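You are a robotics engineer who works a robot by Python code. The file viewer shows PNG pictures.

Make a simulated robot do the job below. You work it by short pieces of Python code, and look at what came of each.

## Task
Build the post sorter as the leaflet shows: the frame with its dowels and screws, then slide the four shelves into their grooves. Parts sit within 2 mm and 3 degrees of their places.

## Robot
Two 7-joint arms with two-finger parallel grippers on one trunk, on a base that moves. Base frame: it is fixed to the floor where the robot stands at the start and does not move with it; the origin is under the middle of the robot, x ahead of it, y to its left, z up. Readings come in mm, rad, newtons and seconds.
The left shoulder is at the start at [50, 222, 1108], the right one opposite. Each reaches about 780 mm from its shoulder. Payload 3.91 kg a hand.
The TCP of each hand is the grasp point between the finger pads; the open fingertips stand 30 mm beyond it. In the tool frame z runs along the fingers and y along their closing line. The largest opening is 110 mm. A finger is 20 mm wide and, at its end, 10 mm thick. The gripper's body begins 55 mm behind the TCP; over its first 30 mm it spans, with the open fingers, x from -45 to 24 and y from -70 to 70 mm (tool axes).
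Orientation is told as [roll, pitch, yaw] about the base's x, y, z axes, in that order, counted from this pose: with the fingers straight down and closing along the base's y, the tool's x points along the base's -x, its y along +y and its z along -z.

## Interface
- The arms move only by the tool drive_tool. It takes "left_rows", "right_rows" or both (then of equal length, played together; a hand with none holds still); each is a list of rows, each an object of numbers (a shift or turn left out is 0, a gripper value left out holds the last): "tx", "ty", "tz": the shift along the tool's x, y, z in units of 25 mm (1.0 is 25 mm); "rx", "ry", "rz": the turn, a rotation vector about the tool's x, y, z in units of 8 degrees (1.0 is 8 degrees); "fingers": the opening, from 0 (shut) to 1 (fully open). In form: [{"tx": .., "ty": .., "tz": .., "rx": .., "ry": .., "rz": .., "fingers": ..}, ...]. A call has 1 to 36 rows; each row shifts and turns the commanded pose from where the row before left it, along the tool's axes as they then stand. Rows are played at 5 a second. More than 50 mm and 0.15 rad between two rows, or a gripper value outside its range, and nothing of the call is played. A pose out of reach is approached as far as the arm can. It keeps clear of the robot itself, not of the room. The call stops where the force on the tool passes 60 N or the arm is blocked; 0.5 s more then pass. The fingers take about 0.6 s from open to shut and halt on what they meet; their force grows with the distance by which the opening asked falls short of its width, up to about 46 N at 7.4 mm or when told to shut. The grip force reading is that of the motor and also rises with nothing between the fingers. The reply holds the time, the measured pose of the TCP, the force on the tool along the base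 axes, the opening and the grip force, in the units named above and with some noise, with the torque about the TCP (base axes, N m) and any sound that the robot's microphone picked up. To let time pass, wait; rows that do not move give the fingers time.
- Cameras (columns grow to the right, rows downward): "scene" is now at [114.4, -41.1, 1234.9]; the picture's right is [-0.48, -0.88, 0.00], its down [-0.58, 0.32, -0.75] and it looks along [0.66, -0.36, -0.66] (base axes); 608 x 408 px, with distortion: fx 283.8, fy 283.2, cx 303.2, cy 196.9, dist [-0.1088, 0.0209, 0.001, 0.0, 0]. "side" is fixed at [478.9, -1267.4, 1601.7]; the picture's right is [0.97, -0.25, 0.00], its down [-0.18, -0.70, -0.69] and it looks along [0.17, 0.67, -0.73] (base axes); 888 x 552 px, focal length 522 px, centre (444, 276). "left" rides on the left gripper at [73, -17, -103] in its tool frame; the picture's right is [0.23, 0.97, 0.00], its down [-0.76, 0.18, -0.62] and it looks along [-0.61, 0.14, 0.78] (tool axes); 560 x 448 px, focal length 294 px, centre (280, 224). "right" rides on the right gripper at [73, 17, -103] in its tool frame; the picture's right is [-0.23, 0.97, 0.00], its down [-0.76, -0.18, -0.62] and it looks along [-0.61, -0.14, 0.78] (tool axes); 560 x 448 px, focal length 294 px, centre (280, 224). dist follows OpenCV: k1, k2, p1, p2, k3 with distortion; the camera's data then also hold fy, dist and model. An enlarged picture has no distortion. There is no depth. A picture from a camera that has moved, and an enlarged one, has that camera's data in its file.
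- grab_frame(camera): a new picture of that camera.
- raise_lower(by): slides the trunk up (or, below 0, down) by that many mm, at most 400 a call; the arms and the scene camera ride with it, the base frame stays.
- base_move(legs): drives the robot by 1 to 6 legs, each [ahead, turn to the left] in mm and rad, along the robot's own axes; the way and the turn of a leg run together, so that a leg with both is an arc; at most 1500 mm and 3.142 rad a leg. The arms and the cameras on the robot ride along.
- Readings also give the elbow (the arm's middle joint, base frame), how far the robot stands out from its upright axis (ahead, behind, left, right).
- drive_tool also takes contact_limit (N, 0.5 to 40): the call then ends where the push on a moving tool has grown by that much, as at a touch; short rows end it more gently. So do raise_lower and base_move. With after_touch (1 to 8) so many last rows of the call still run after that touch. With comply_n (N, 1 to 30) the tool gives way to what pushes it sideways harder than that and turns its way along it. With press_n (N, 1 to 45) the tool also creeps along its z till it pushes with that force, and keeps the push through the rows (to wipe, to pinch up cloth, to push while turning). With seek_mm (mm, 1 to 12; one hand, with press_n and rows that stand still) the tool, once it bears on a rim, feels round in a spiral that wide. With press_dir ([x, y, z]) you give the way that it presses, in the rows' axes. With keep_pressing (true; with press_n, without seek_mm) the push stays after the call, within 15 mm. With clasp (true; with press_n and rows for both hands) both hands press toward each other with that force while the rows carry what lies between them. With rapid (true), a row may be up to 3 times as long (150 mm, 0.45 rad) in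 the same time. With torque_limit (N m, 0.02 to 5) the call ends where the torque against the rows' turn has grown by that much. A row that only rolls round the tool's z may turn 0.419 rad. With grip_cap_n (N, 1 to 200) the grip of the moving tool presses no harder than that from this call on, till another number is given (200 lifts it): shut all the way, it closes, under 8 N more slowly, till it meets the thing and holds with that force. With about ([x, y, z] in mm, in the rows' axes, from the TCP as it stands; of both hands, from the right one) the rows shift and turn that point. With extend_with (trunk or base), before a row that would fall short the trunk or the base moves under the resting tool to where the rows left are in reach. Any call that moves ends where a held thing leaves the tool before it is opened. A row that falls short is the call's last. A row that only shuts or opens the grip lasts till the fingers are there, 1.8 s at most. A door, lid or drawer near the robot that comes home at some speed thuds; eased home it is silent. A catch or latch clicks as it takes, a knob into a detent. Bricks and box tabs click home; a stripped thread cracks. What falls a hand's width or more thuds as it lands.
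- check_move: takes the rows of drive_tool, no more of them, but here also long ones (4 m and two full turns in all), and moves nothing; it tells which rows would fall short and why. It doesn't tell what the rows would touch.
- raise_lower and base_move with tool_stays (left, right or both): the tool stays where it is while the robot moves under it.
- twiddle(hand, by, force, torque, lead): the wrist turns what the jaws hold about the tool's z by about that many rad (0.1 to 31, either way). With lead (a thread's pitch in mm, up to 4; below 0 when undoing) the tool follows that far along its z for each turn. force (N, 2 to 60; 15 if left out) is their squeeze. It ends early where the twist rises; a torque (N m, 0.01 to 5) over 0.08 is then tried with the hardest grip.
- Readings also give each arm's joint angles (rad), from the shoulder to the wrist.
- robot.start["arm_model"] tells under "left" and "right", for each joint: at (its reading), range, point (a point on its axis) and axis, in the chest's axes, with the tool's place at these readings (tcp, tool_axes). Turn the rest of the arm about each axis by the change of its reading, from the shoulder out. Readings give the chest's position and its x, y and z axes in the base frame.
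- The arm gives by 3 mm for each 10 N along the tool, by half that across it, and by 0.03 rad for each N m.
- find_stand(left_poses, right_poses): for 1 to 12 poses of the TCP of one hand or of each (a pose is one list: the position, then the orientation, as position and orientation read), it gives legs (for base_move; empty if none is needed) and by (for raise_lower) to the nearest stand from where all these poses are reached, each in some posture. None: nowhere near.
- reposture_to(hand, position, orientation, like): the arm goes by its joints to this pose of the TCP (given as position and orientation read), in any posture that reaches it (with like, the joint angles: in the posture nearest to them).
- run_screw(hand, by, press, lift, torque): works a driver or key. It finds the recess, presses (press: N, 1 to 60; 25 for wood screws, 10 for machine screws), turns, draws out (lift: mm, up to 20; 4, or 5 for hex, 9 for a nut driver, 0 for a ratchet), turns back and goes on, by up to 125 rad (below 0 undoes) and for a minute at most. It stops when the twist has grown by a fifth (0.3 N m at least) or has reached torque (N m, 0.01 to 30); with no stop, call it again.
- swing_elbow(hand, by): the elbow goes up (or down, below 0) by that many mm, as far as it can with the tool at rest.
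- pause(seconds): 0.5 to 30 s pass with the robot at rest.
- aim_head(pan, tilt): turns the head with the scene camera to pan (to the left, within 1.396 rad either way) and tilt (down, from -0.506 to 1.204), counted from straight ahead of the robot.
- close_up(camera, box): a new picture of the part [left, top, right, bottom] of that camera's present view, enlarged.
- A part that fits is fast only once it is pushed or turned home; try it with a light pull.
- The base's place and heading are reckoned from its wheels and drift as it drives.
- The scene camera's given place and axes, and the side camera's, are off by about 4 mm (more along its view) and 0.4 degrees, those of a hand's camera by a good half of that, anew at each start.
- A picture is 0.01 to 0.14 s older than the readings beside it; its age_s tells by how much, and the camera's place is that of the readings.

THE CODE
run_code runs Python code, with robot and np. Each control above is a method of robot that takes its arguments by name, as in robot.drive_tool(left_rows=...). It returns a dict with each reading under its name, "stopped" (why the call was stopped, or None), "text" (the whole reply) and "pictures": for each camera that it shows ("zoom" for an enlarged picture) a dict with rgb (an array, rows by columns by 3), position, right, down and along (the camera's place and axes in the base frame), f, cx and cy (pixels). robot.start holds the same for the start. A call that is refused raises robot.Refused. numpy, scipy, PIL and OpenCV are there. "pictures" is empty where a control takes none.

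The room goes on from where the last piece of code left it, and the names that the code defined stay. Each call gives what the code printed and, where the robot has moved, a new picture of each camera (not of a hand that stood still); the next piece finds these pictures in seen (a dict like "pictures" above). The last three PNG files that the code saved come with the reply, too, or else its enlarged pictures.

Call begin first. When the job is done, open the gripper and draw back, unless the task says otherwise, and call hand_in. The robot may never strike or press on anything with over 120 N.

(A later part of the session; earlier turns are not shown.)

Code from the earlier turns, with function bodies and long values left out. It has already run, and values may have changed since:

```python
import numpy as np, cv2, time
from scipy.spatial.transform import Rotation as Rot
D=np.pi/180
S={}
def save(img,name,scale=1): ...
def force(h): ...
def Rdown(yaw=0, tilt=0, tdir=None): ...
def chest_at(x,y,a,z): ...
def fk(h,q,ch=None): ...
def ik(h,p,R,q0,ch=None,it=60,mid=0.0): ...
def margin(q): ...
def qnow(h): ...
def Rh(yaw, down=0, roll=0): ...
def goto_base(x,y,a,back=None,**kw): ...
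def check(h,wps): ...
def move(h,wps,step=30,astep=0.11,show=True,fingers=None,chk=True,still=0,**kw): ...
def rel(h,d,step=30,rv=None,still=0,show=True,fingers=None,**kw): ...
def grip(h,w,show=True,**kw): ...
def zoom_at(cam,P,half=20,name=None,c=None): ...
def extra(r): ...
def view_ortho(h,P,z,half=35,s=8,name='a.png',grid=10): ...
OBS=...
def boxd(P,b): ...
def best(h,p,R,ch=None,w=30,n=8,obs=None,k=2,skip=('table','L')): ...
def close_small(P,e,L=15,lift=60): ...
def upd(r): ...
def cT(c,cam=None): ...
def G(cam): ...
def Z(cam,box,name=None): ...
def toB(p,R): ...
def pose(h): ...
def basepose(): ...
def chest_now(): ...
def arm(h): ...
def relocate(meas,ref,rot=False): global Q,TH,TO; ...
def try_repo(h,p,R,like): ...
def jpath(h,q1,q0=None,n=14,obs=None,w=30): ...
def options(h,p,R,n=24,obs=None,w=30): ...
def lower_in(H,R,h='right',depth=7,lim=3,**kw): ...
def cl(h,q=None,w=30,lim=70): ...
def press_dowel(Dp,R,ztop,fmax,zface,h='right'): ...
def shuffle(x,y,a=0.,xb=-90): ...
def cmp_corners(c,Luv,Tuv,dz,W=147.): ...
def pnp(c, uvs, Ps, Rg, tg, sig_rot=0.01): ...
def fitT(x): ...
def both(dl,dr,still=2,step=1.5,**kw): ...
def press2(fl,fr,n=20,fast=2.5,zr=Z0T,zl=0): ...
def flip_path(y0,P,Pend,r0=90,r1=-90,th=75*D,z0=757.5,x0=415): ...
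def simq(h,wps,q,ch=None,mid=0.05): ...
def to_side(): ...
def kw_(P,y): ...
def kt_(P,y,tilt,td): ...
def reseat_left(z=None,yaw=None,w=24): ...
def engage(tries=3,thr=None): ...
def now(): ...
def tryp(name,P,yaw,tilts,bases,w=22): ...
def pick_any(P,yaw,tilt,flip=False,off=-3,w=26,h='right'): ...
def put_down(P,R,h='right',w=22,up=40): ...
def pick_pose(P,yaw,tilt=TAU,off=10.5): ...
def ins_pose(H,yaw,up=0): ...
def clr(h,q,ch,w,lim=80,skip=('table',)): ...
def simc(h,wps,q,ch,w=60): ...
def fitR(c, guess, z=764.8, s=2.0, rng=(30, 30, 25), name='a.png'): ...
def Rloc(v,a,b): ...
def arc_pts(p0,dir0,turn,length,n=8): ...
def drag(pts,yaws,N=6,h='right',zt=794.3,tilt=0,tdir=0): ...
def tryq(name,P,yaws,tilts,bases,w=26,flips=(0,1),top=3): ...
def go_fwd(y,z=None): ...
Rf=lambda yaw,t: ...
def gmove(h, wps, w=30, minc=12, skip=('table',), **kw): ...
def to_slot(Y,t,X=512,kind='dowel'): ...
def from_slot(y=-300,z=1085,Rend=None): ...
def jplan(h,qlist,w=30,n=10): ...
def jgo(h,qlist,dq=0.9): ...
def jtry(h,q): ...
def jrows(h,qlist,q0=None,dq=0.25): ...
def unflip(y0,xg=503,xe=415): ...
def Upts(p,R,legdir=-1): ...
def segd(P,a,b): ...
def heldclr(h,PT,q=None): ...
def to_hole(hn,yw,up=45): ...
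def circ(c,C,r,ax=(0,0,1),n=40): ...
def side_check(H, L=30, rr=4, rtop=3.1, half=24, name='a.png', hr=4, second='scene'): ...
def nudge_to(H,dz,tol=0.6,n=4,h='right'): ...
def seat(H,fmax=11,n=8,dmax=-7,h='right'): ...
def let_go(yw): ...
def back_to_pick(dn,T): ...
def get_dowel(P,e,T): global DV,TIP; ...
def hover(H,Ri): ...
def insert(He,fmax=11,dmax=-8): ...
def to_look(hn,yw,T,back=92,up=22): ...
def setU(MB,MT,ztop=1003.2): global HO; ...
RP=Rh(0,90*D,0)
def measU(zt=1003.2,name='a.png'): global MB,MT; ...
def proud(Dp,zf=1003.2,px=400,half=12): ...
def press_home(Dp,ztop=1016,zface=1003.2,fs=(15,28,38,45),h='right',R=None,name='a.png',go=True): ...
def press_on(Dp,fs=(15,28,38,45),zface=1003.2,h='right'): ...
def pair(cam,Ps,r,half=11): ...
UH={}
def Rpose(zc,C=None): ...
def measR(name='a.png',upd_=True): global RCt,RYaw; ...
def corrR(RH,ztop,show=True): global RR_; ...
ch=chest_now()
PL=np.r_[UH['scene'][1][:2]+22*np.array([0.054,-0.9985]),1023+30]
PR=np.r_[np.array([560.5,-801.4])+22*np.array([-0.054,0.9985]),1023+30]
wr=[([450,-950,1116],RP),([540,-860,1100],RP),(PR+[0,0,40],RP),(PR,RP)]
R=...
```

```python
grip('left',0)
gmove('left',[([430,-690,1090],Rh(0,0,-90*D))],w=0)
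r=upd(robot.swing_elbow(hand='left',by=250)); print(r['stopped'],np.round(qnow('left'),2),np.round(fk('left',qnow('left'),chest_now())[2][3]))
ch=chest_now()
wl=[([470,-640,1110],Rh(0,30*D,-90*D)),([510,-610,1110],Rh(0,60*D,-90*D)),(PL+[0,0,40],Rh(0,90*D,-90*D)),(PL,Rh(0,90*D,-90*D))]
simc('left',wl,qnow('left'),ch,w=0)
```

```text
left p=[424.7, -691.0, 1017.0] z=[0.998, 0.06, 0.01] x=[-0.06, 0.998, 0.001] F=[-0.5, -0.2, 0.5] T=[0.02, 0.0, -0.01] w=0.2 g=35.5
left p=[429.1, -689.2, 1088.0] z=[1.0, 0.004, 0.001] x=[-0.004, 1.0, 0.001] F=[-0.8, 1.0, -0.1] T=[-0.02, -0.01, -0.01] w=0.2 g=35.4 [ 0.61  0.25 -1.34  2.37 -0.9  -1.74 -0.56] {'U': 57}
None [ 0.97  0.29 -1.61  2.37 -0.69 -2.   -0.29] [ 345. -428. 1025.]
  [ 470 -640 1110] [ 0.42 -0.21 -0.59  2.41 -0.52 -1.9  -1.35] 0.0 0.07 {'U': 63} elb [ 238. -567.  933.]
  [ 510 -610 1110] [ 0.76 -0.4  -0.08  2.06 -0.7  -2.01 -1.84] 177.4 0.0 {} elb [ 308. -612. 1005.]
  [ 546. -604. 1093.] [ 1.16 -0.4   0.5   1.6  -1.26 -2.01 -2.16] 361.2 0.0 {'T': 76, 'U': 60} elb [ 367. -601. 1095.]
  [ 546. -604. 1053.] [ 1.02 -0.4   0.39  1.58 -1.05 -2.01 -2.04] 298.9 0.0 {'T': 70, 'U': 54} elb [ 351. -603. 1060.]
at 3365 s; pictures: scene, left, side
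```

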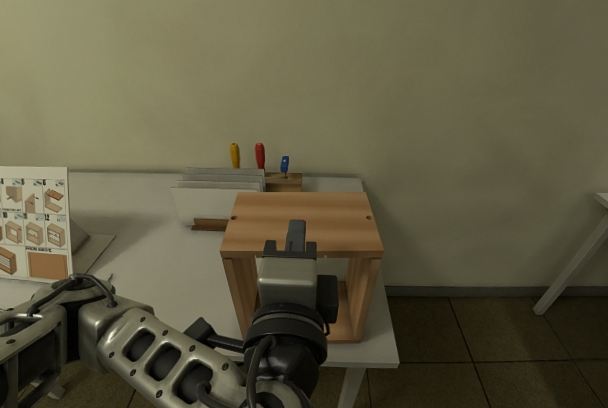

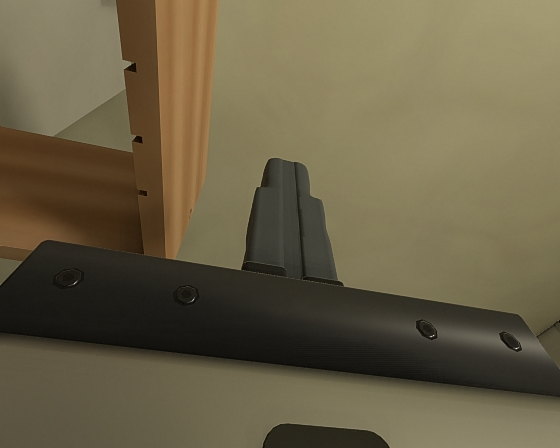

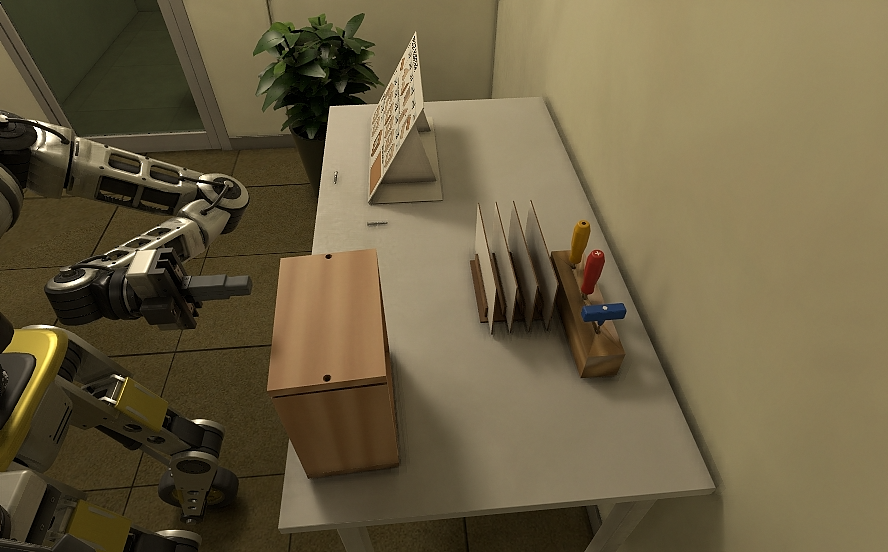

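```python
def swivel(h,q,ch,dz,n=40):
    p,R=fk(h,q,ch)[:2]; q=np.array(q,float); z0=fk(h,q,ch)[2][3][2]; mg=9
    for i in range(n):
        J=np.zeros((6,7)); ez=np.zeros(7); f0=fk(h,q,ch)
        for j in range(7):
            dq=q.copy(); dq[j]+=1e-4; f=fk(h,dq,ch); J[:3,j]=(f[0]-f0[0])/1e-4; J[3:,j]=300*Rot.from_matrix(f[1]@f0[1].T).as_rotvec()/1e-4; ez[j]=(f[2][3][2]-f0[2][3][2])/1e-4
        nv=np.linalg.svd(J)[2][-1]; nv*=np.sign(nv@ez)*np.sign(dz)
        qn,e=ik(h,p,R,q+0.12*nv,ch,it=6,mid=0.0)
        if e>1 or margin(qn)<0.01: break
        q=qn; mg=min(mg,margin(q))
        if abs(fk(h,q,ch)[2][3][2]-z0)>abs(dz): break
    return q,round(fk(h,q,ch)[2][3][2]-z0),round(mg,2)
for P_,yaw,dn in (([540,-660,1100],-30,0),([540,-660,1100],-30,20),([540,-700,1100],-45,10)):
    e,mg,qs=simq('left',[(np.array(P_,float),Rh(yaw*D,dn*D,-90*D))],qnow('left'),ch)
    q,dz,m2=swivel('left',qs[-1],ch,300); print(P_,yaw,dn,e,mg,qs[-1],'->',np.round(q,2),dz,m2,clr('left',q,ch,0))
```

```text
[540, -660, 1100] -30 0 0.0 0.12 [ 1.65  0.78 -2.02  2.23 -0.43 -0.99  0.41] -> [ 2.06  0.5  -2.5   2.23 -0.44 -1.18  0.86] 102 0.07 {'T': 24, 'U': 4}
[540, -660, 1100] -30 20 0.0 0.1 [ 1.6   0.82 -1.7   2.24  0.32 -0.91 -0.16] -> [ 2.34  0.44 -2.53  2.24 -0.01 -0.79  0.8 ] 174 0.03 {'T': 50, 'U': 29}
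[540, -700, 1100] -45 10 0.0 0.11 [ 1.62  0.79 -1.84  2.14 -0.11 -0.56  0.13] -> [ 2.2   0.44 -2.54  2.14 -0.55 -0.77  1.06] 142 0.03 {'T': 48, 'U': 16}
at 3365 s; pictures: none, as the robot has not moved
```

```python
wl=[([480,-680,1120],Rh(-25*D,5*D,-90*D)),([520,-660,1130],Rh(-30*D,25*D,-90*D)),([535,-630,1120],Rh(-20*D,55*D,-90*D)),(PL+[0,0,50],Rh(0,90*D,-90*D)),(PL+[0,0,15],Rh(0,90*D,-90*D))]
simc('left',wl,qnow('left'),ch,w=0)
print(check('left',wl)['text'])
```

```text
[ 480 -680 1120] [ 1.53  0.71 -1.77  2.45 -0.14 -1.32  0.1 ] 0.0 0.05 {'T': 76, 'U': 47} elb [ 343. -315. 1176.]
  [ 520 -660 1130] [ 1.79  0.82 -1.72  2.29  0.59 -0.96 -0.2 ] 0.0 0.12 {'U': 68} elb [ 318. -290. 1234.]
  [ 535 -630 1120] [ 1.95  0.68 -1.71  1.99  1.36 -1.2  -0.53] 0.0 0.3 {'U': 68} elb [ 333. -323. 1277.]
  [ 546. -604. 1103.] [ 1.95  0.46 -1.79  1.45  1.91 -1.57 -0.62] 0.0 0.44 {'T': 71, 'U': 51} elb [ 363. -380. 1288.]
  [ 546. -604. 1068.] [ 1.88  0.47 -1.79  1.48  1.85 -1.52 -0.6 ] 0.0 0.49 {'T': 38, 'U': 18} elb [ 368. -377. 1269.]
every row is in reach
at 3365 s; pictures: scene, side
```

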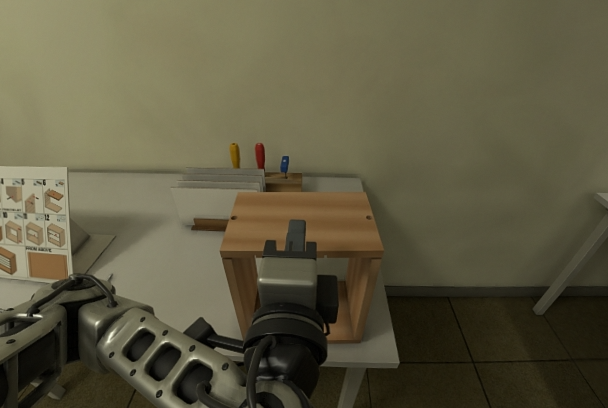

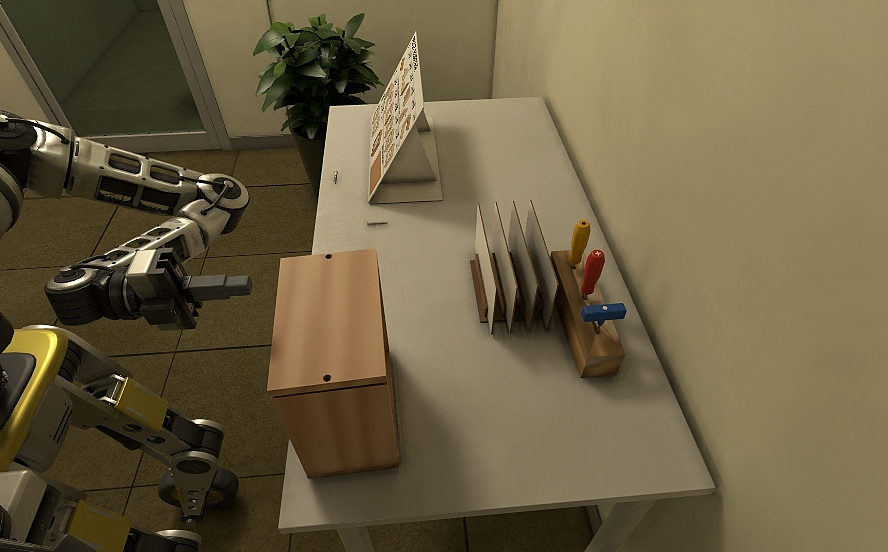

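```python
gmove('left',wl[:2],w=0)
if fk('left',qnow('left'),chest_now())[2][3][2]<1150:
    r=upd(robot.swing_elbow(hand='left',by=120)); print(np.round(qnow('left'),2))
gmove('left',wl[2:],w=0,minc=8)
gmove('right',[([450,-950,1116],RP),([540,-860,1105],RP),(PR+[0,0,40],RP),(PR+[0,0,15],RP)],w=0,minc=8)
```

```text
left p=[518.6, -660.0, 1129.7] z=[0.781, -0.459, -0.423] x=[0.505, 0.863, -0.004] F=[-0.5, 0.4, 0.5] T=[0.0, 0.04, 0.0] w=0.2 g=35.2 [ 1.33  0.79 -1.22  2.29  0.62 -1.14 -0.53] {'U': 68}
[ 1.93  0.8  -1.87  2.3   0.58 -0.9  -0.1 ]
left p=[546.9, -603.0, 1066.0] z=[0.003, 0.001, -1.0] x=[0.0, 1.0, 0.001] F=[0.2, -0.1, 0.5] T=[0.0, 0.0, -0.01] w=0.2 g=35.2 [ 1.96  0.45 -1.92  1.48  1.93 -1.44 -0.62] {'T': 35, 'U': 15}
right p=[559.7, -777.7, 1067.4] z=[-0.006, 0.006, -1.0] x=[1.0, -0.004, -0.006] F=[-0.2, -0.5, -0.1] T=[0.0, 0.03, 0.0] w=0.0 g=0.1 [ 1.68  0.31 -1.49  1.32  1.65 -1.7  -2.12] {'B': 35, 'U': 15}
at 3379 s; pictures: scene, right, left, side
```

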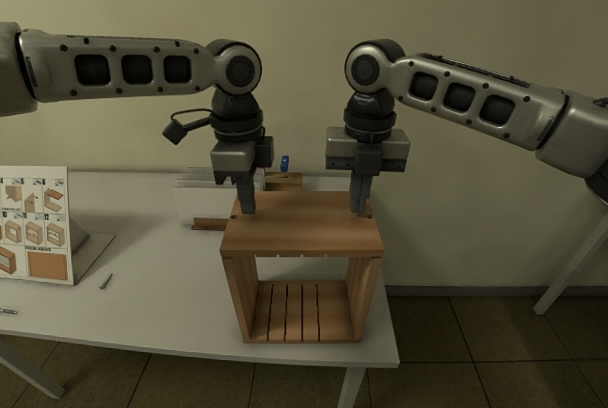

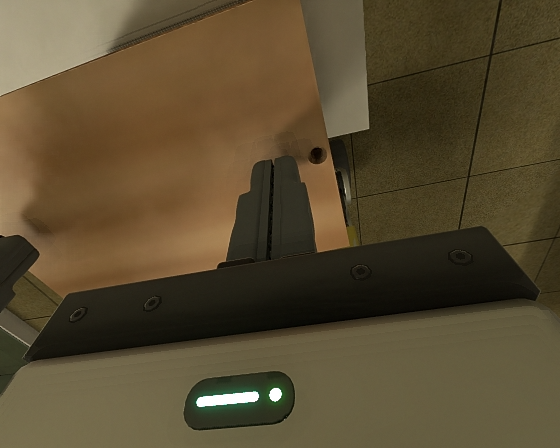

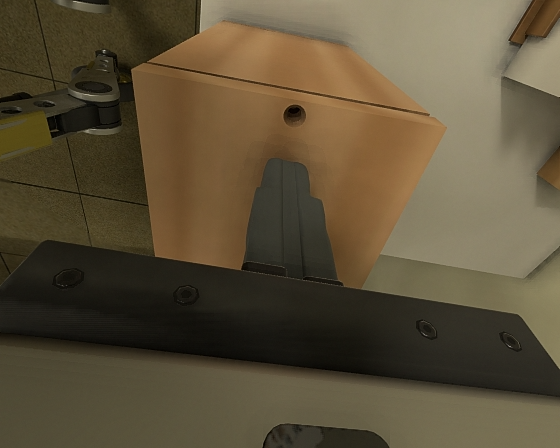

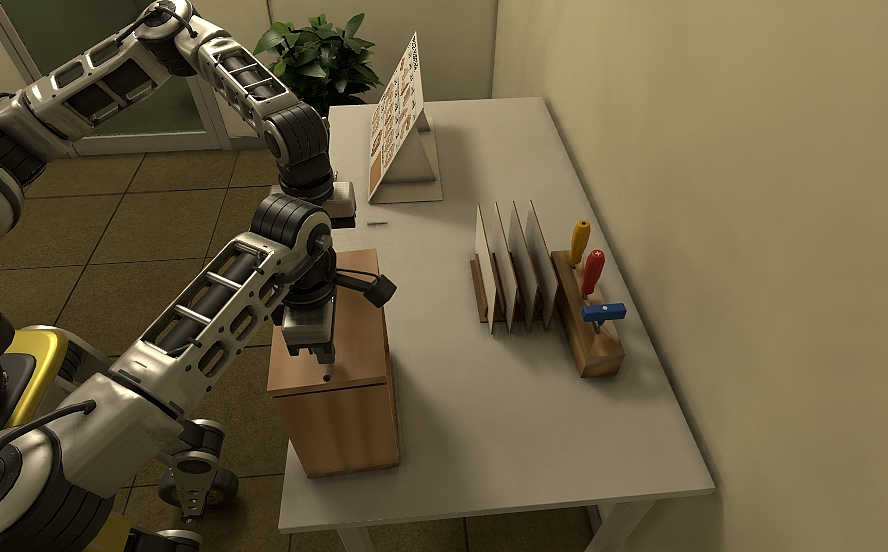

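```python
for h in ('left','right'):
    r=rel(h,[0,0,-20],step=3,contact_limit=3,still=2)
ZL0=pose('left')[0][2]; ZR0=pose('right')[0][2]; print(ZL0,ZR0)
press2(30,30,n=10,fast=2.0,zr=ZR0,zl=ZL0)
z=zoom_at('side',[561.3,-813,1005],half=60,name='b.png')
```

```text
STOP stopped in row 7 (left hand): the force on the tool changed by as much as was asked; the commanded pose now lies on the row's line, as far along as the tool got
left p=[546.5, -604.3, 1054.0] z=[0.004, 0.001, -1.0] x=[0.001, 1.0, 0.001] F=[0.7, 0.0, -0.4] T=[0.0, -0.02, 0.02] w=0.2 g=35.4
STOP stopped in row 8 (right hand): the force on the tool changed by as much as was asked; the commanded pose now lies on the row's line, as far along as the tool got
right p=[560.0, -779.0, 1055.3] z=[-0.004, 0.006, -1.0] x=[1.0, -0.004, -0.004] F=[0.2, -0.1, -0.2] T=[-0.03, 0.0, -0.01] w=0.0 g=0.1
1053.9999999999998 1055.2999999999997
-0.3 -0.3 [-1.  1.  4.] [-0. -1.  3.] [ 0.   -0.08 -0.01]
-0.3 -0.4 [-0. -1.  5.] [ 0. -1.  7.] [-0.08 -0.05 -0.02]
-1.0 -1.6 [ 1.  1. 10.] [ 2. -0.  9.] [-0.06 -0.    0.01]
-1.5 -3.4 [ 1.  2. 12.] [ 3. -2. 13.] [-0.1   0.02  0.03]
-2.1 -3.9 [ 3.  1. 16.] [ 1. -2. 14.] [-0.06  0.02  0.  ]
-2.5 -3.5 [ 0.  2. 17.] [ 3. -2. 16.] [-0.05  0.02  0.  ]
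-3.2 -5.3 [ 0.  2. 20.] [ 2. -2. 18.] [-0.09  0.05  0.02]
-3.5 -5.6 [ 0.  3. 22.] [ 3. -1. 22.] [-0.1   0.06  0.05]
-4.2 -5.0 [-0.  3. 24.] [ 3. -1. 23.] [-0.1   0.08  0.01]
-4.6 -5.3 [ 0.  3. 25.] [ 3. -3. 24.] [-0.1   0.1   0.03]
at 3392 s; pictures: scene, right, left, side, b.png
```

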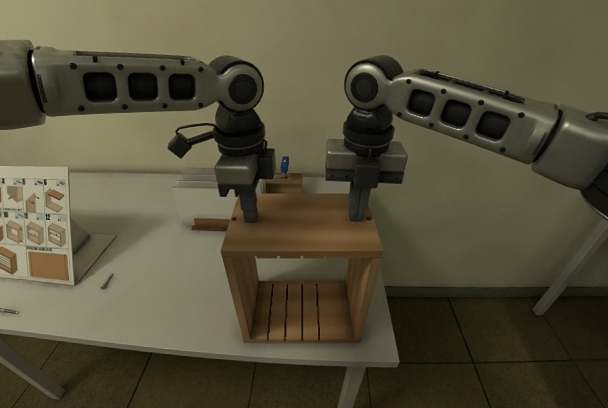

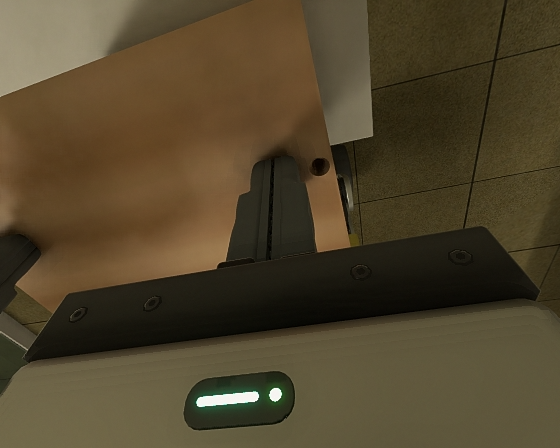

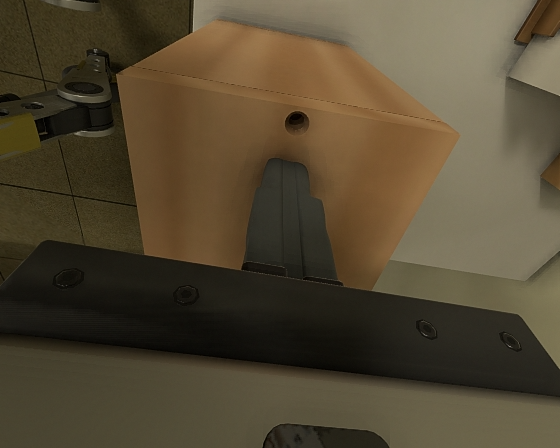

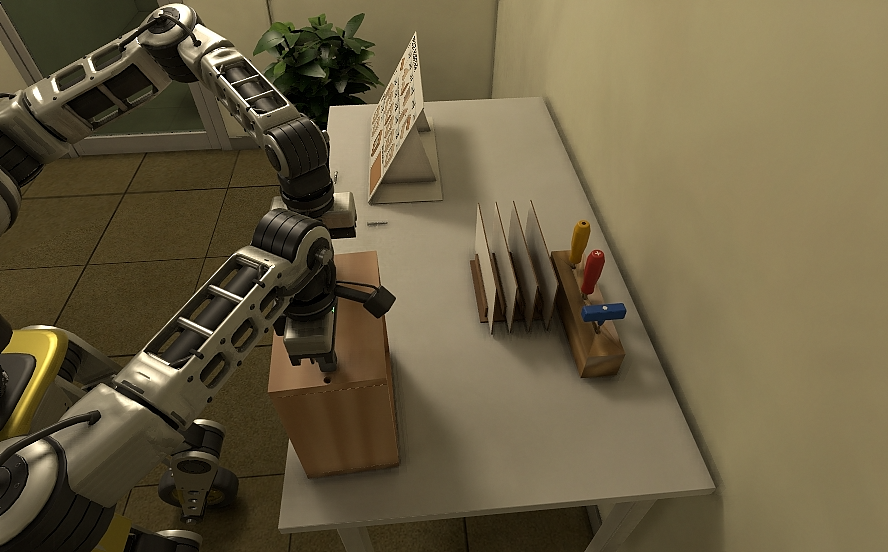

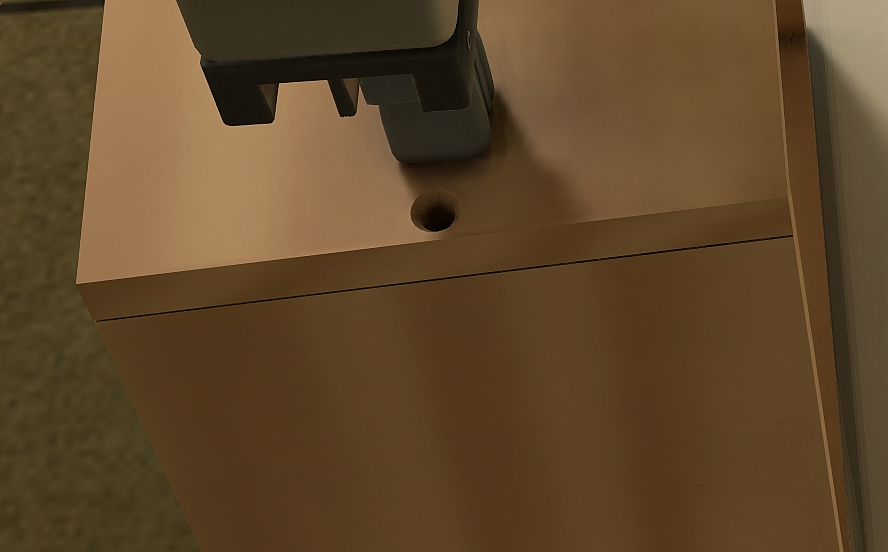

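```python
press2(42,42,n=12,fast=2.0,zr=ZR0,zl=ZL0)
z=zoom_at('side',[561.3,-813,1005],half=60,name='b.png')
for i in range(14):
    a,b=force('left')[2],force('right')[2]
    if a<2 and b<2: break
    r=both([0,0,2.0 if a>1.5 else 0.3],[0,0,2.0 if b>1.5 else 0.3]); print(round(pose('left')[0][2]-ZL0,1),round(pose('right')[0][2]-ZR0,1),np.round(force('left')),np.round(force('right')))
    if r['stopped']: break
```

```text
-4.7 -4.9 [ 1.  5. 29.] [ 3. -2. 26.] [-0.11  0.09  0.02]
-4.9 -5.2 [ 1.  4. 31.] [ 4. -2. 29.] [-0.09  0.13  0.02]
-5.0 -5.2 [ 1.  4. 34.] [ 4. -2. 32.] [-0.12  0.14  0.06]
-5.0 -5.2 [ 0.  5. 37.] [ 5. -3. 36.] [-0.15  0.19  0.  ]
-5.0 -5.2 [ 1.  6. 39.] [ 5. -3. 38.] [-0.14  0.18  0.08]
-5.0 -5.2 [ 1.  5. 40.] [ 4. -3. 37.] [-0.16  0.2   0.03]
-5.0 -5.2 [ 0.  5. 42.] [ 5. -3. 39.] [-0.12  0.22  0.07]
-5.0 -5.2 [ 1.  5. 42.] [ 4. -3. 41.] [-0.15  0.14  0.05]
-5.0 -5.2 [ 1.  6. 37.] [ 4. -3. 39.]
-5.0 -5.2 [ 1.  4. 35.] [ 4. -3. 36.]
-5.0 -5.2 [ 1.  5. 30.] [ 3. -2. 32.]
-4.9 -5.2 [ 1.  3. 26.] [ 2. -2. 28.]
-4.9 -5.2 [ 0.  3. 25.] [ 3. -2. 25.]
-4.9 -5.2 [ 1.  3. 22.] [ 3. -1. 21.]
-4.9 -5.2 [ 1.  2. 19.] [ 2. -2. 17.]
-4.9 -5.2 [ 2.  1. 13.] [ 1. -0. 17.]
-4.9 -5.2 [ 0.  1. 11.] [ 1. -0. 11.]
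-4.9 -5.2 [0. 1. 9.] [ 1. -1. 10.]
-4.8 -5.2 [1. 2. 5.] [ 1. -2.  6.]
-4.8 -5.2 [0. 1. 3.] [-0.  0.  2.]
-3.4 -4.9 [-1.  0. -0.] [ 0.  1. -0.]
at 3410 s; pictures: scene, side, b.png
```

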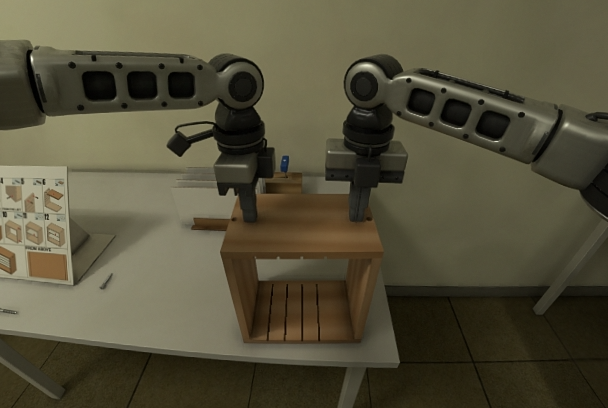

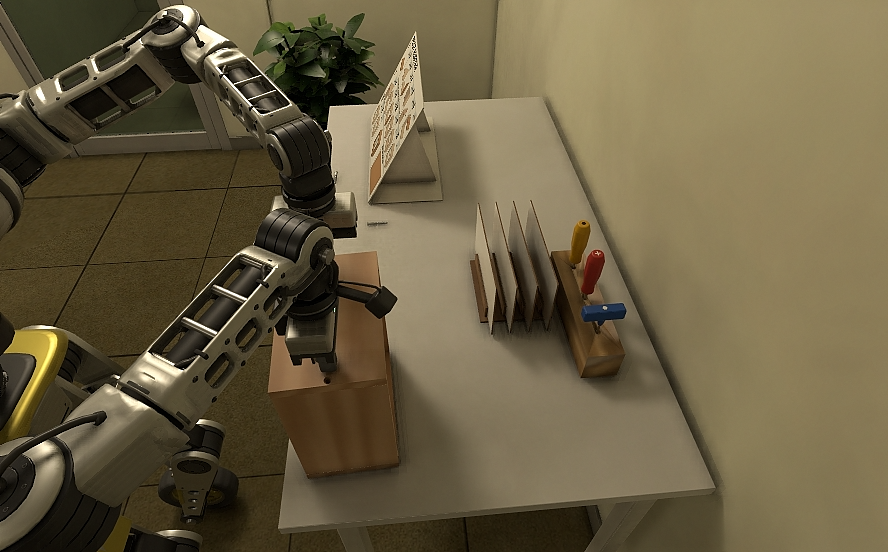

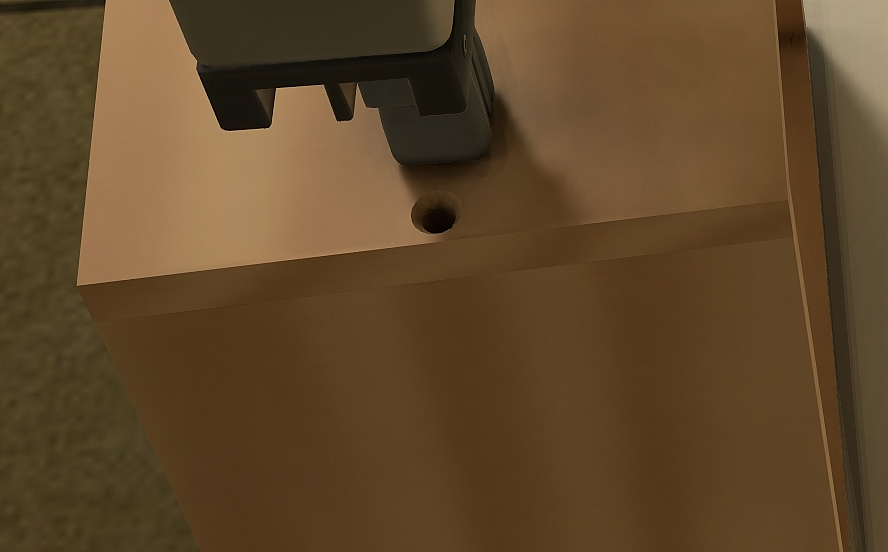

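```python
r=both([0,0,25],[0,0,25],step=6)
z=zoom_at('left',[544,-574,1005],half=70,name='a.png')
z=zoom_at('scene',[515,-690,990],half=100,name='b.png')
z=zoom_at('scene',[660,0,890],half=130,name='c.png')
```

```text
at 3412 s; pictures: scene, right, left, side, a.png, b.png, c.png
```

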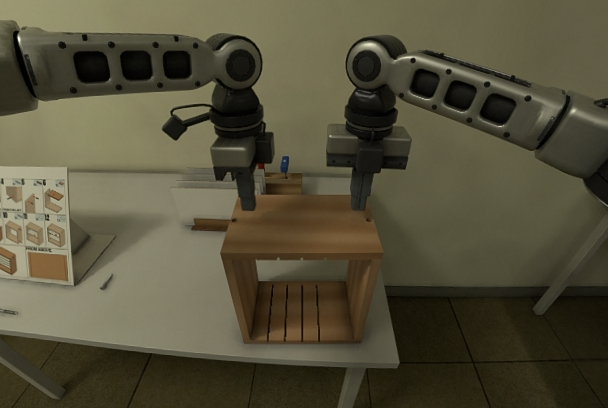

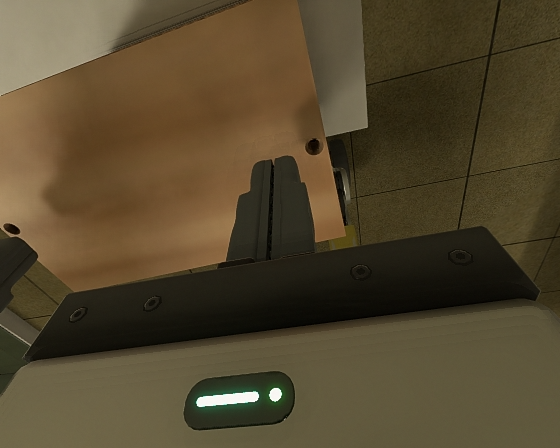

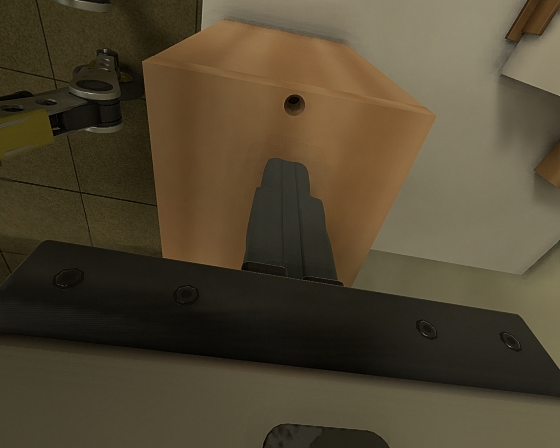

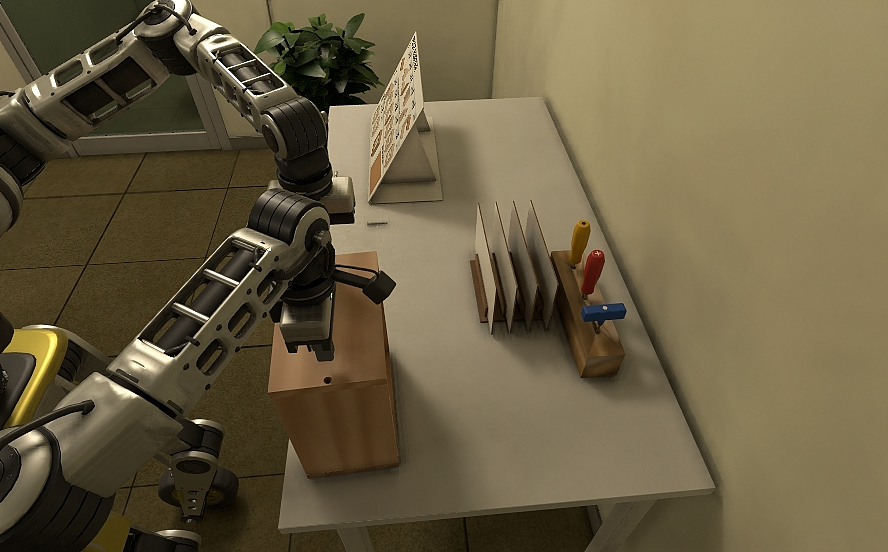

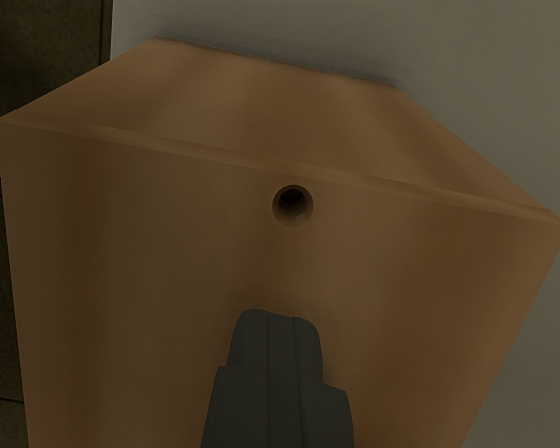

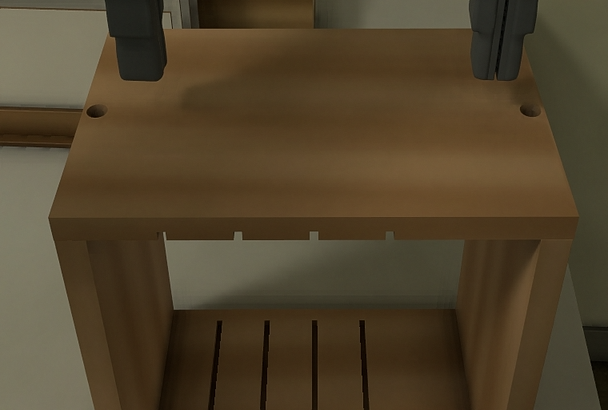

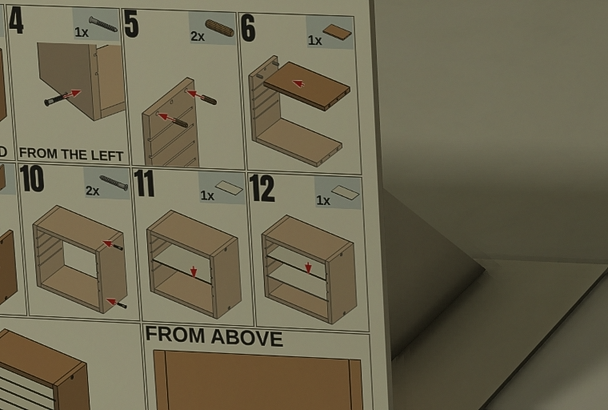

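```python
OBS['U']=([472,-815,750],[634,-570,1018])
q=qnow('right'); p,R,pts,axs=fk('right',q); print('links',np.round([np.linalg.norm(pts[3]-pts[1]),np.linalg.norm(pts[5]-pts[3]),np.linalg.norm(p-pts[5])]), 'shoulder',np.round(pts[1]),chest_now()[0])
print({k:v for k,v in S.items() if 'out' in k or 'trunk' in k or 'chest' in k})
HB=np.array([560.5,-801.4,1018]); HT=np.array([548.6,-581.1,1018])
for b in ((90,-560,0,1217),(110,-520,0,1217),(110,-500,15,1217)):
    ch=chest_at(b[0],b[1],b[2]*D,b[3]); print(b)
    for H in (HB,HT):
        for z in (1120,1190):
            print('  ',H[:2],z,best('right',np.r_[H[:2],z],RP,ch,w=12,k=2))
    print('   left',best('left',[515,-583,930],Rh(3*D,0,0),ch,w=15,k=2,skip=('table','U','T')))
print(robot.start['text'][:1500])
```

```text
links [298. 289. 190.] shoulder [ 106. -940. 1188.] [  55.9 -717.6 1188.5]
{'trunk travel left (down, up)': [-429.0, 53.0], 'stands out': [605.0, 293.0, 404.0, 360.0], 'chest position': [-47.6, -720.3, 1188.5], 'chest axes': [[0.9854, -0.1705, 0.0], [0.1705, 0.9854, 0.0], [0.0, 0.0, 1.0]], "left joints allow a turn about the tool's z of": [2.443, -3.84], "right joints allow a turn about the tool's z of": [5.061, -0.873], 'right hand out of reach, approached as far as the arm can': 'row 1', 'left hand out of reach, approached as far as the arm can': 'row 1'}
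(90, -560, 0, 1217)
   [ 560.5 -801.4] 1120 [([2.01, 0.82, -1.88, 1.63, -1.28, 1.57, 0.76], 0.43, {'U': 72}), ([1.97, 0.83, -1.83, 1.63, 1.84, -1.6, -2.37], 0.41, {'U': 72})]
   [ 560.5 -801.4] 1190 [([2.21, 0.75, -1.97, 1.52, -1.12, 1.65, 0.7], 0.35, {}), ([2.17, 0.76, -1.91, 1.52, 1.99, -1.68, -2.43], 0.32, {})]
   [ 548.6 -581.1] 1120 [([1.97, 0.24, -1.82, 1.45, -1.17, 1.48, 1.14], 0.52, {'U': 72}), ([1.93, 0.25, -1.76, 1.45, 1.93, -1.52, -1.98], 0.49, {'U': 72})]
   [ 548.6 -581.1] 1190 [([2.15, 0.2, -1.87, 1.34, -0.98, 1.55, 1.05], 0.45, {}), ([2.09, 0.22, -1.78, 1.34, 2.08, -1.61, -2.06], 0.4, {})]
   left [([0.21, 0.09, -1.16, 1.65, -1.32, -1.22, -1.65], 0.49, {'T': 8, 'U': -34}), ([0.13, 0.05, -1.07, 1.65, 1.75, 1.13, 1.47], 0.45, {'T': 8, 'U': -34})]
(110, -520, 0, 1217)
   [ 560.5 -801.4] 1120 [([2.04, 0.96, -1.9, 1.71, -1.3, 1.6, 0.71], 0.41, {'U': 72}), ([2.0, 0.96, -1.85, 1.71, 1.82, -1.62, -2.43], 0.39, {'U': 72})]
   [ 560.5 -801.4] 1190 [([2.25, 0.88, -1.99, 1.6, -1.15, 1.69, 0.65], 0.32, {}), ([2.22, 0.89, -1.94, 1.6, 1.97, -1.71, -2.48], 0.3, {})]
   [ 548.6 -581.1] 1120 [([1.99, 0.39, -1.82, 1.63, -1.18, 1.48, 1.17], 0.53, {'U': 72}), ([1.96, 0.4, -1.77, 1.63, 1.92, -1.51, -1.96], 0.49, {'U': 72})]
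   [ 548.6 -581.1] 1190 [([2.18, 0.35, -1.87, 1.53, -1.0, 1.55, 1.08], 0.46, {}), ([2.13, 0.37, -1.79, 1.53, 2.08, -1.59, -2.03], 0.41, {})]
   left [([0.23, -0.01, -1.25, 1.56, -1.34, -1.32, -1.65], 0.39, {'T': 8, 'U': -34}), ([0.18, -0.03, -1.2, 1.56, 1.75, 1.26, 1.48], 0.38, {'T': 8, 'U': -34})]
(110, -500, 15, 1217)
   [ 560.5 -801.4] 1120 [([-0.09, 2.08, 0.05, 1.91, -1.1, 1.36, 0.59], 0.48, {'U': 72}), ([-0.15, 1.9, 0.25, 1.91, 1.9, -1.54, -2.48], 0.47, {'U': 72})]
   [ 560.5 -801.4] 1190 [([-0.03, 2.18, 0.11, 1.81, -0.96, 1.5, 0.52], 0.39, {}), ([-0.09, 2.02, 0.3, 1.81, 2.05, -1.64, -2.54], 0.36, {})]
   [ 548.6 -581.1] 1120 [([2.06, 0.84, -1.85, 1.93, -1.24, 1.54, 1.3], 0.46, {'U': 72}), ([2.04, 0.84, -1.83, 1.93, 1.89, -1.55, -1.83], 0.45, {'U': 72})]
   [ 548.6 -581.1] 1190 [([2.27, 0.78, -1.92, 1.83, -1.06, 1.62, 1.23], 0.39, {}), ([2.25, 0.79, -1.89, 1.83, 2.07, -1.63, -1.9], 0.37, {})]
   left [([0.39, -0.21, -1.52, 1.33, -1.2, -1.3, -1.56], 0.19, {'T': 8, 'U': -34}), ([0.34, -0.21, -1.47, 1.33, 1.89, 1.26, 1.56], 0.19, {'T': 8, 'U': -34})]
t: 0.0
left_position: [399.6, -46.5, 1067.7]
left_orientation: [-0.001, 0.0, 0.0]
left_ft_force: [0.3, 0.5, 0.0]
left_torque: [-0.02, -0.02, 0.01]
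left_grip_width: 109.9
left_grip_force: 0.0
left_joint angles: [2.007, 0.093, -1.609, 1.44, -1.141, 1.628, -1.791]
left_elbow: [324.8, 231.8, 1232.1]
right_position: [292.3, -379.4, 1033.2]
right_orientation: [0.001, 0.001, 0.0]
right_ft_force: [0.1, 0.3, 0.2]
right_torque: [0.0, -0.02, -0.02]
right_grip_width: 110.2
right_grip_force: 0.0
right_joint angles: [0.81, 1.611, -0.389, 2.162, -1.302, 1.899, -2.529]
right_elbow: [59.0, -521.2, 1123.6]
trunk travel left (down, up): [-350.0, 132.0]
robot x, y, heading: [-0.4, 1.3, -0.005]
stands out: [446.0, 293.0, 293.0, 583.0]
chest position: [-0.0, 0.5, 1107.0]
chest axes: [[1.0, 0.0, 0.0], [0.0, 1.0, 0.0], [0.0, 0.0, 1.0]]
head pan, tilt: [-0.504, 0.723]
at 3412 s; pictures: none, as the robot has not moved
```

```python
r=both([0,0,55],[0,0,55],step=15)
gmove('left',[([430,-470,1135],Rh(0,90*D,-90*D))],w=0)
gmove('right',[([430,-930,1135],RP)],w=0)
r=goto_base(58,-160,0,back=False)
print(extra(r))
```

```text
left p=[427.2, -467.6, 1134.8] z=[0.005, -0.0, -1.0] x=[0.0, 1.0, 0.0] F=[-0.7, -0.5, 0.4] T=[0.03, 0.01, 0.01] w=0.2 g=35.5 [ 2.26  1.03 -1.92  2.    1.98 -1.66 -0.64] {}
right p=[431.7, -929.1, 1131.1] z=[0.001, -0.001, -1.0] x=[1.0, -0.003, 0.001] F=[0.3, 2.0, 0.1] T=[0.02, -0.01, 0.03] w=0.0 g=0.1 [ 1.83  0.94 -1.4   1.99  1.87 -1.84 -2.03] {}
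legs [[0.0, 1.561], [558.645, 0.0], [0.0, -1.562]]
stopped None base [  66.69 -155.49    0.01]
[]
at 3427 s; pictures: scene, right, left, side
```

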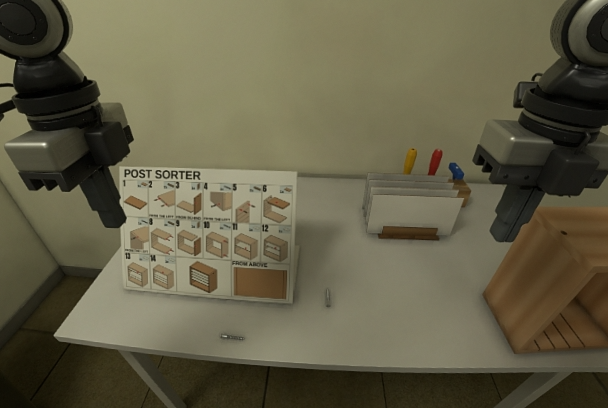

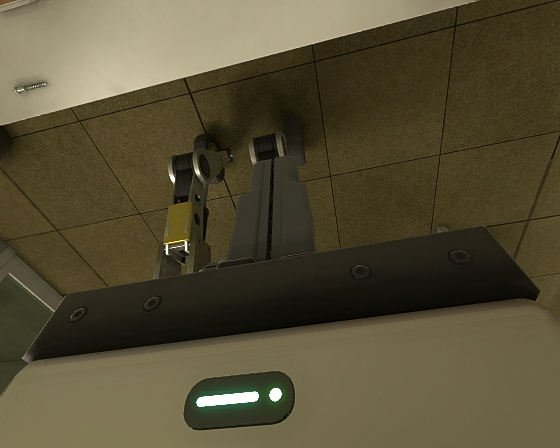

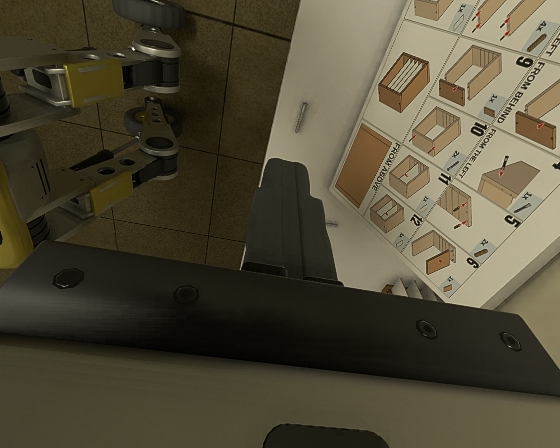

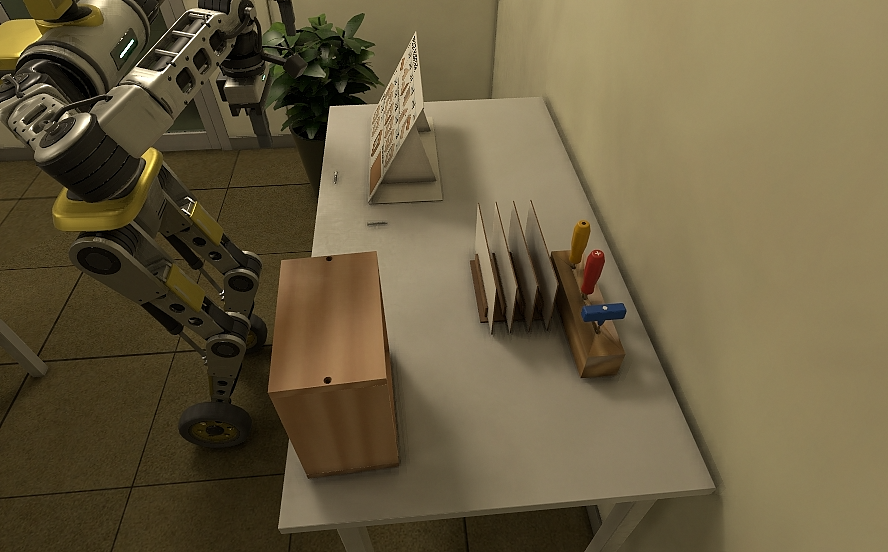

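```python
a=Z('scene',[195,220,300,300]); b=Z('scene',[118,235,228,300])
save(a['rgb'],'a.png'); save(b['rgb'],'b.png')
c=Z('scene',[350,150,490,250]); save(c['rgb'],'c.png')
print(np.round(qnow('right'),2))
```

```text
[ 1.84  0.94 -1.43  1.99  1.87 -1.83 -2.04]
at 3427 s; pictures: a.png, b.png, c.png
```

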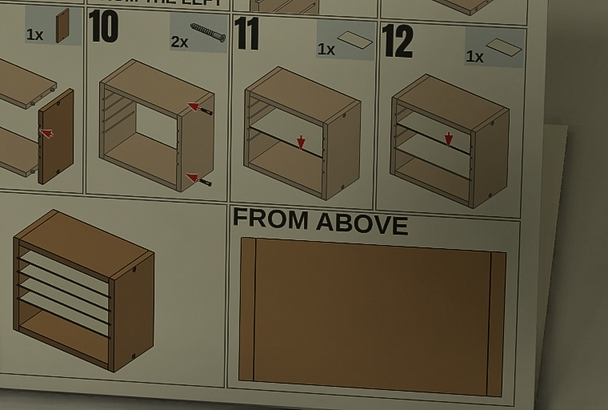

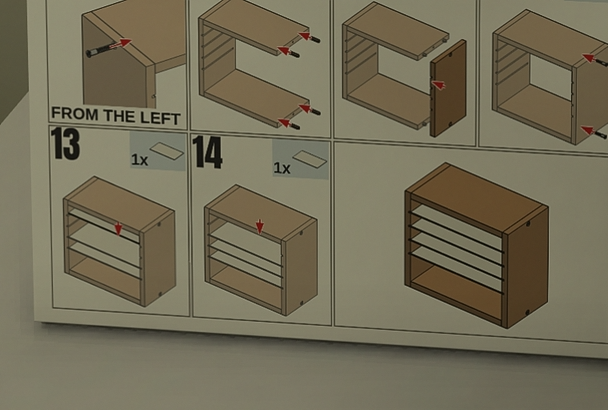

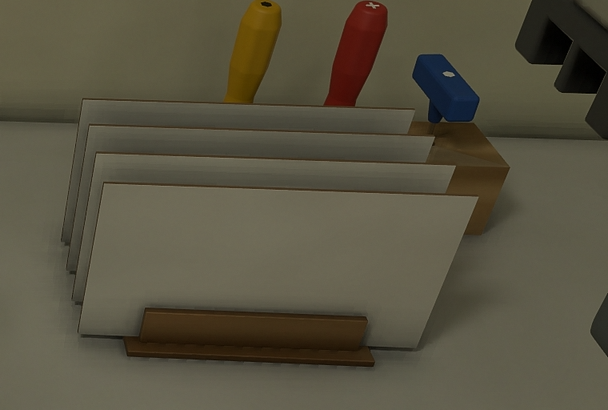

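```python
r=upd(robot.raise_lower(by=1130-chest_now()[0][2])); print(chest_now()[0])
T=14*D
wps=[([450,-330,1040],Rh(0,75*D,45*D)),([460,-300,1000],Rh(0,65*D,90*D)),([470,-230,930],Rdown(0,20*D)),([560,-186,845],Rdown(0,T))]
simc('right',wps,qnow('right'),chest_now(),w=22)
gmove('right',wps,w=22,astep=0.13)
grip('right',22)
```

```text
[  64.35 -156.6  1130.5 ]
  [ 450 -330 1040] [ 1.95  0.92 -1.65  2.2   1.64 -1.55 -1.07] 0.0 0.27 {} elb [ 302. -601. 1202.]
  [ 460 -300 1000] [ 1.86  0.83 -1.71  2.29  1.33 -1.46 -0.08] 0.0 0.22 {} elb [ 326. -582. 1189.]
  [ 470 -230  930] [ 1.65  0.55 -1.73  2.11  1.21 -1.44  1.61] 0.0 0.24 {} elb [ 382. -514. 1148.]
  [ 560 -186  845] [ 1.43  0.31 -1.71  1.52  1.2  -1.31  1.3 ] 0.0 0.58 {'leaf': 53} elb [ 404. -447. 1087.]
right p=[561.4, -185.1, 844.9] z=[0.242, -0.004, -0.97] x=[-0.97, -0.003, -0.242] F=[0.5, -0.6, 0.5] T=[-0.02, 0.05, -0.03] w=0.0 g=0.1 [ 1.3   0.3  -1.56  1.5   1.09 -1.41  1.24] {'leaf': 51}
right p=[561.2, -185.0, 845.0] z=[0.242, -0.004, -0.97] x=[-0.97, -0.003, -0.242] F=[0.4, -1.0, -0.1] T=[0.02, -0.01, 0.04] w=22.1 g=0.0
at 3438 s; pictures: scene, right, left, side
```

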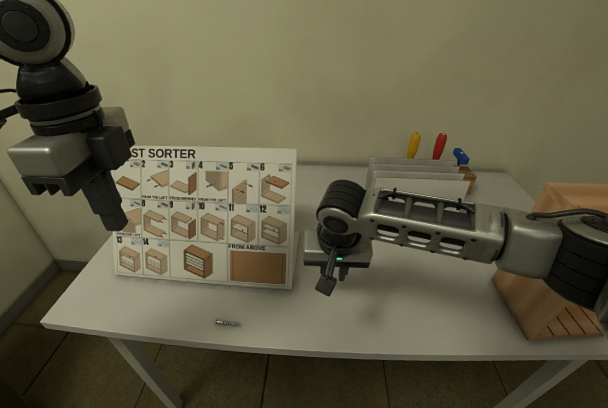

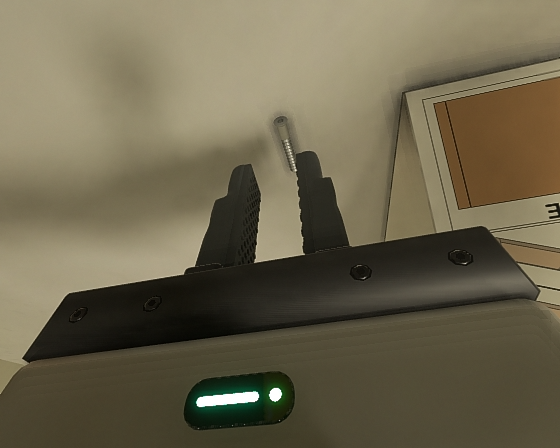

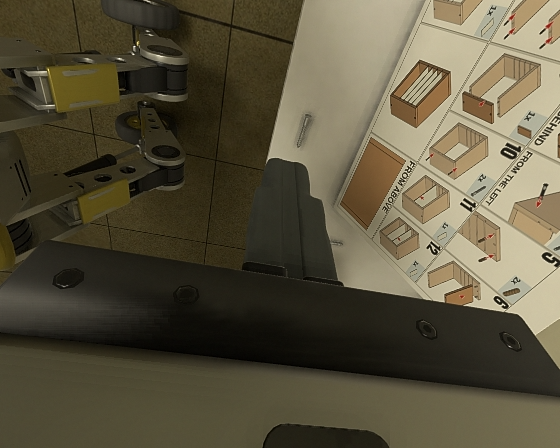

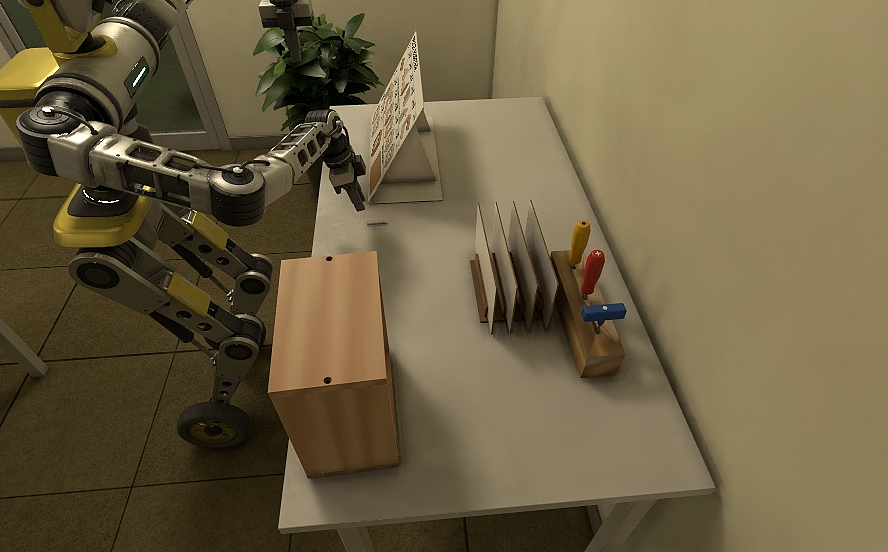

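```python
move('right',[([572,-190,835],Rdown(0,T))])
c,im,f_=view_ortho('right',[592,-194],753.7,half=40,s=8,name='a.png')
```

```text
right p=[571.4, -190.7, 835.1] z=[0.243, 0.006, -0.97] x=[-0.97, -0.001, -0.243] F=[-0.7, -0.1, 0.0] T=[0.01, 0.02, 0.03] w=22.1 g=0.1
at 3438 s; pictures: scene, right, side, a.png
```

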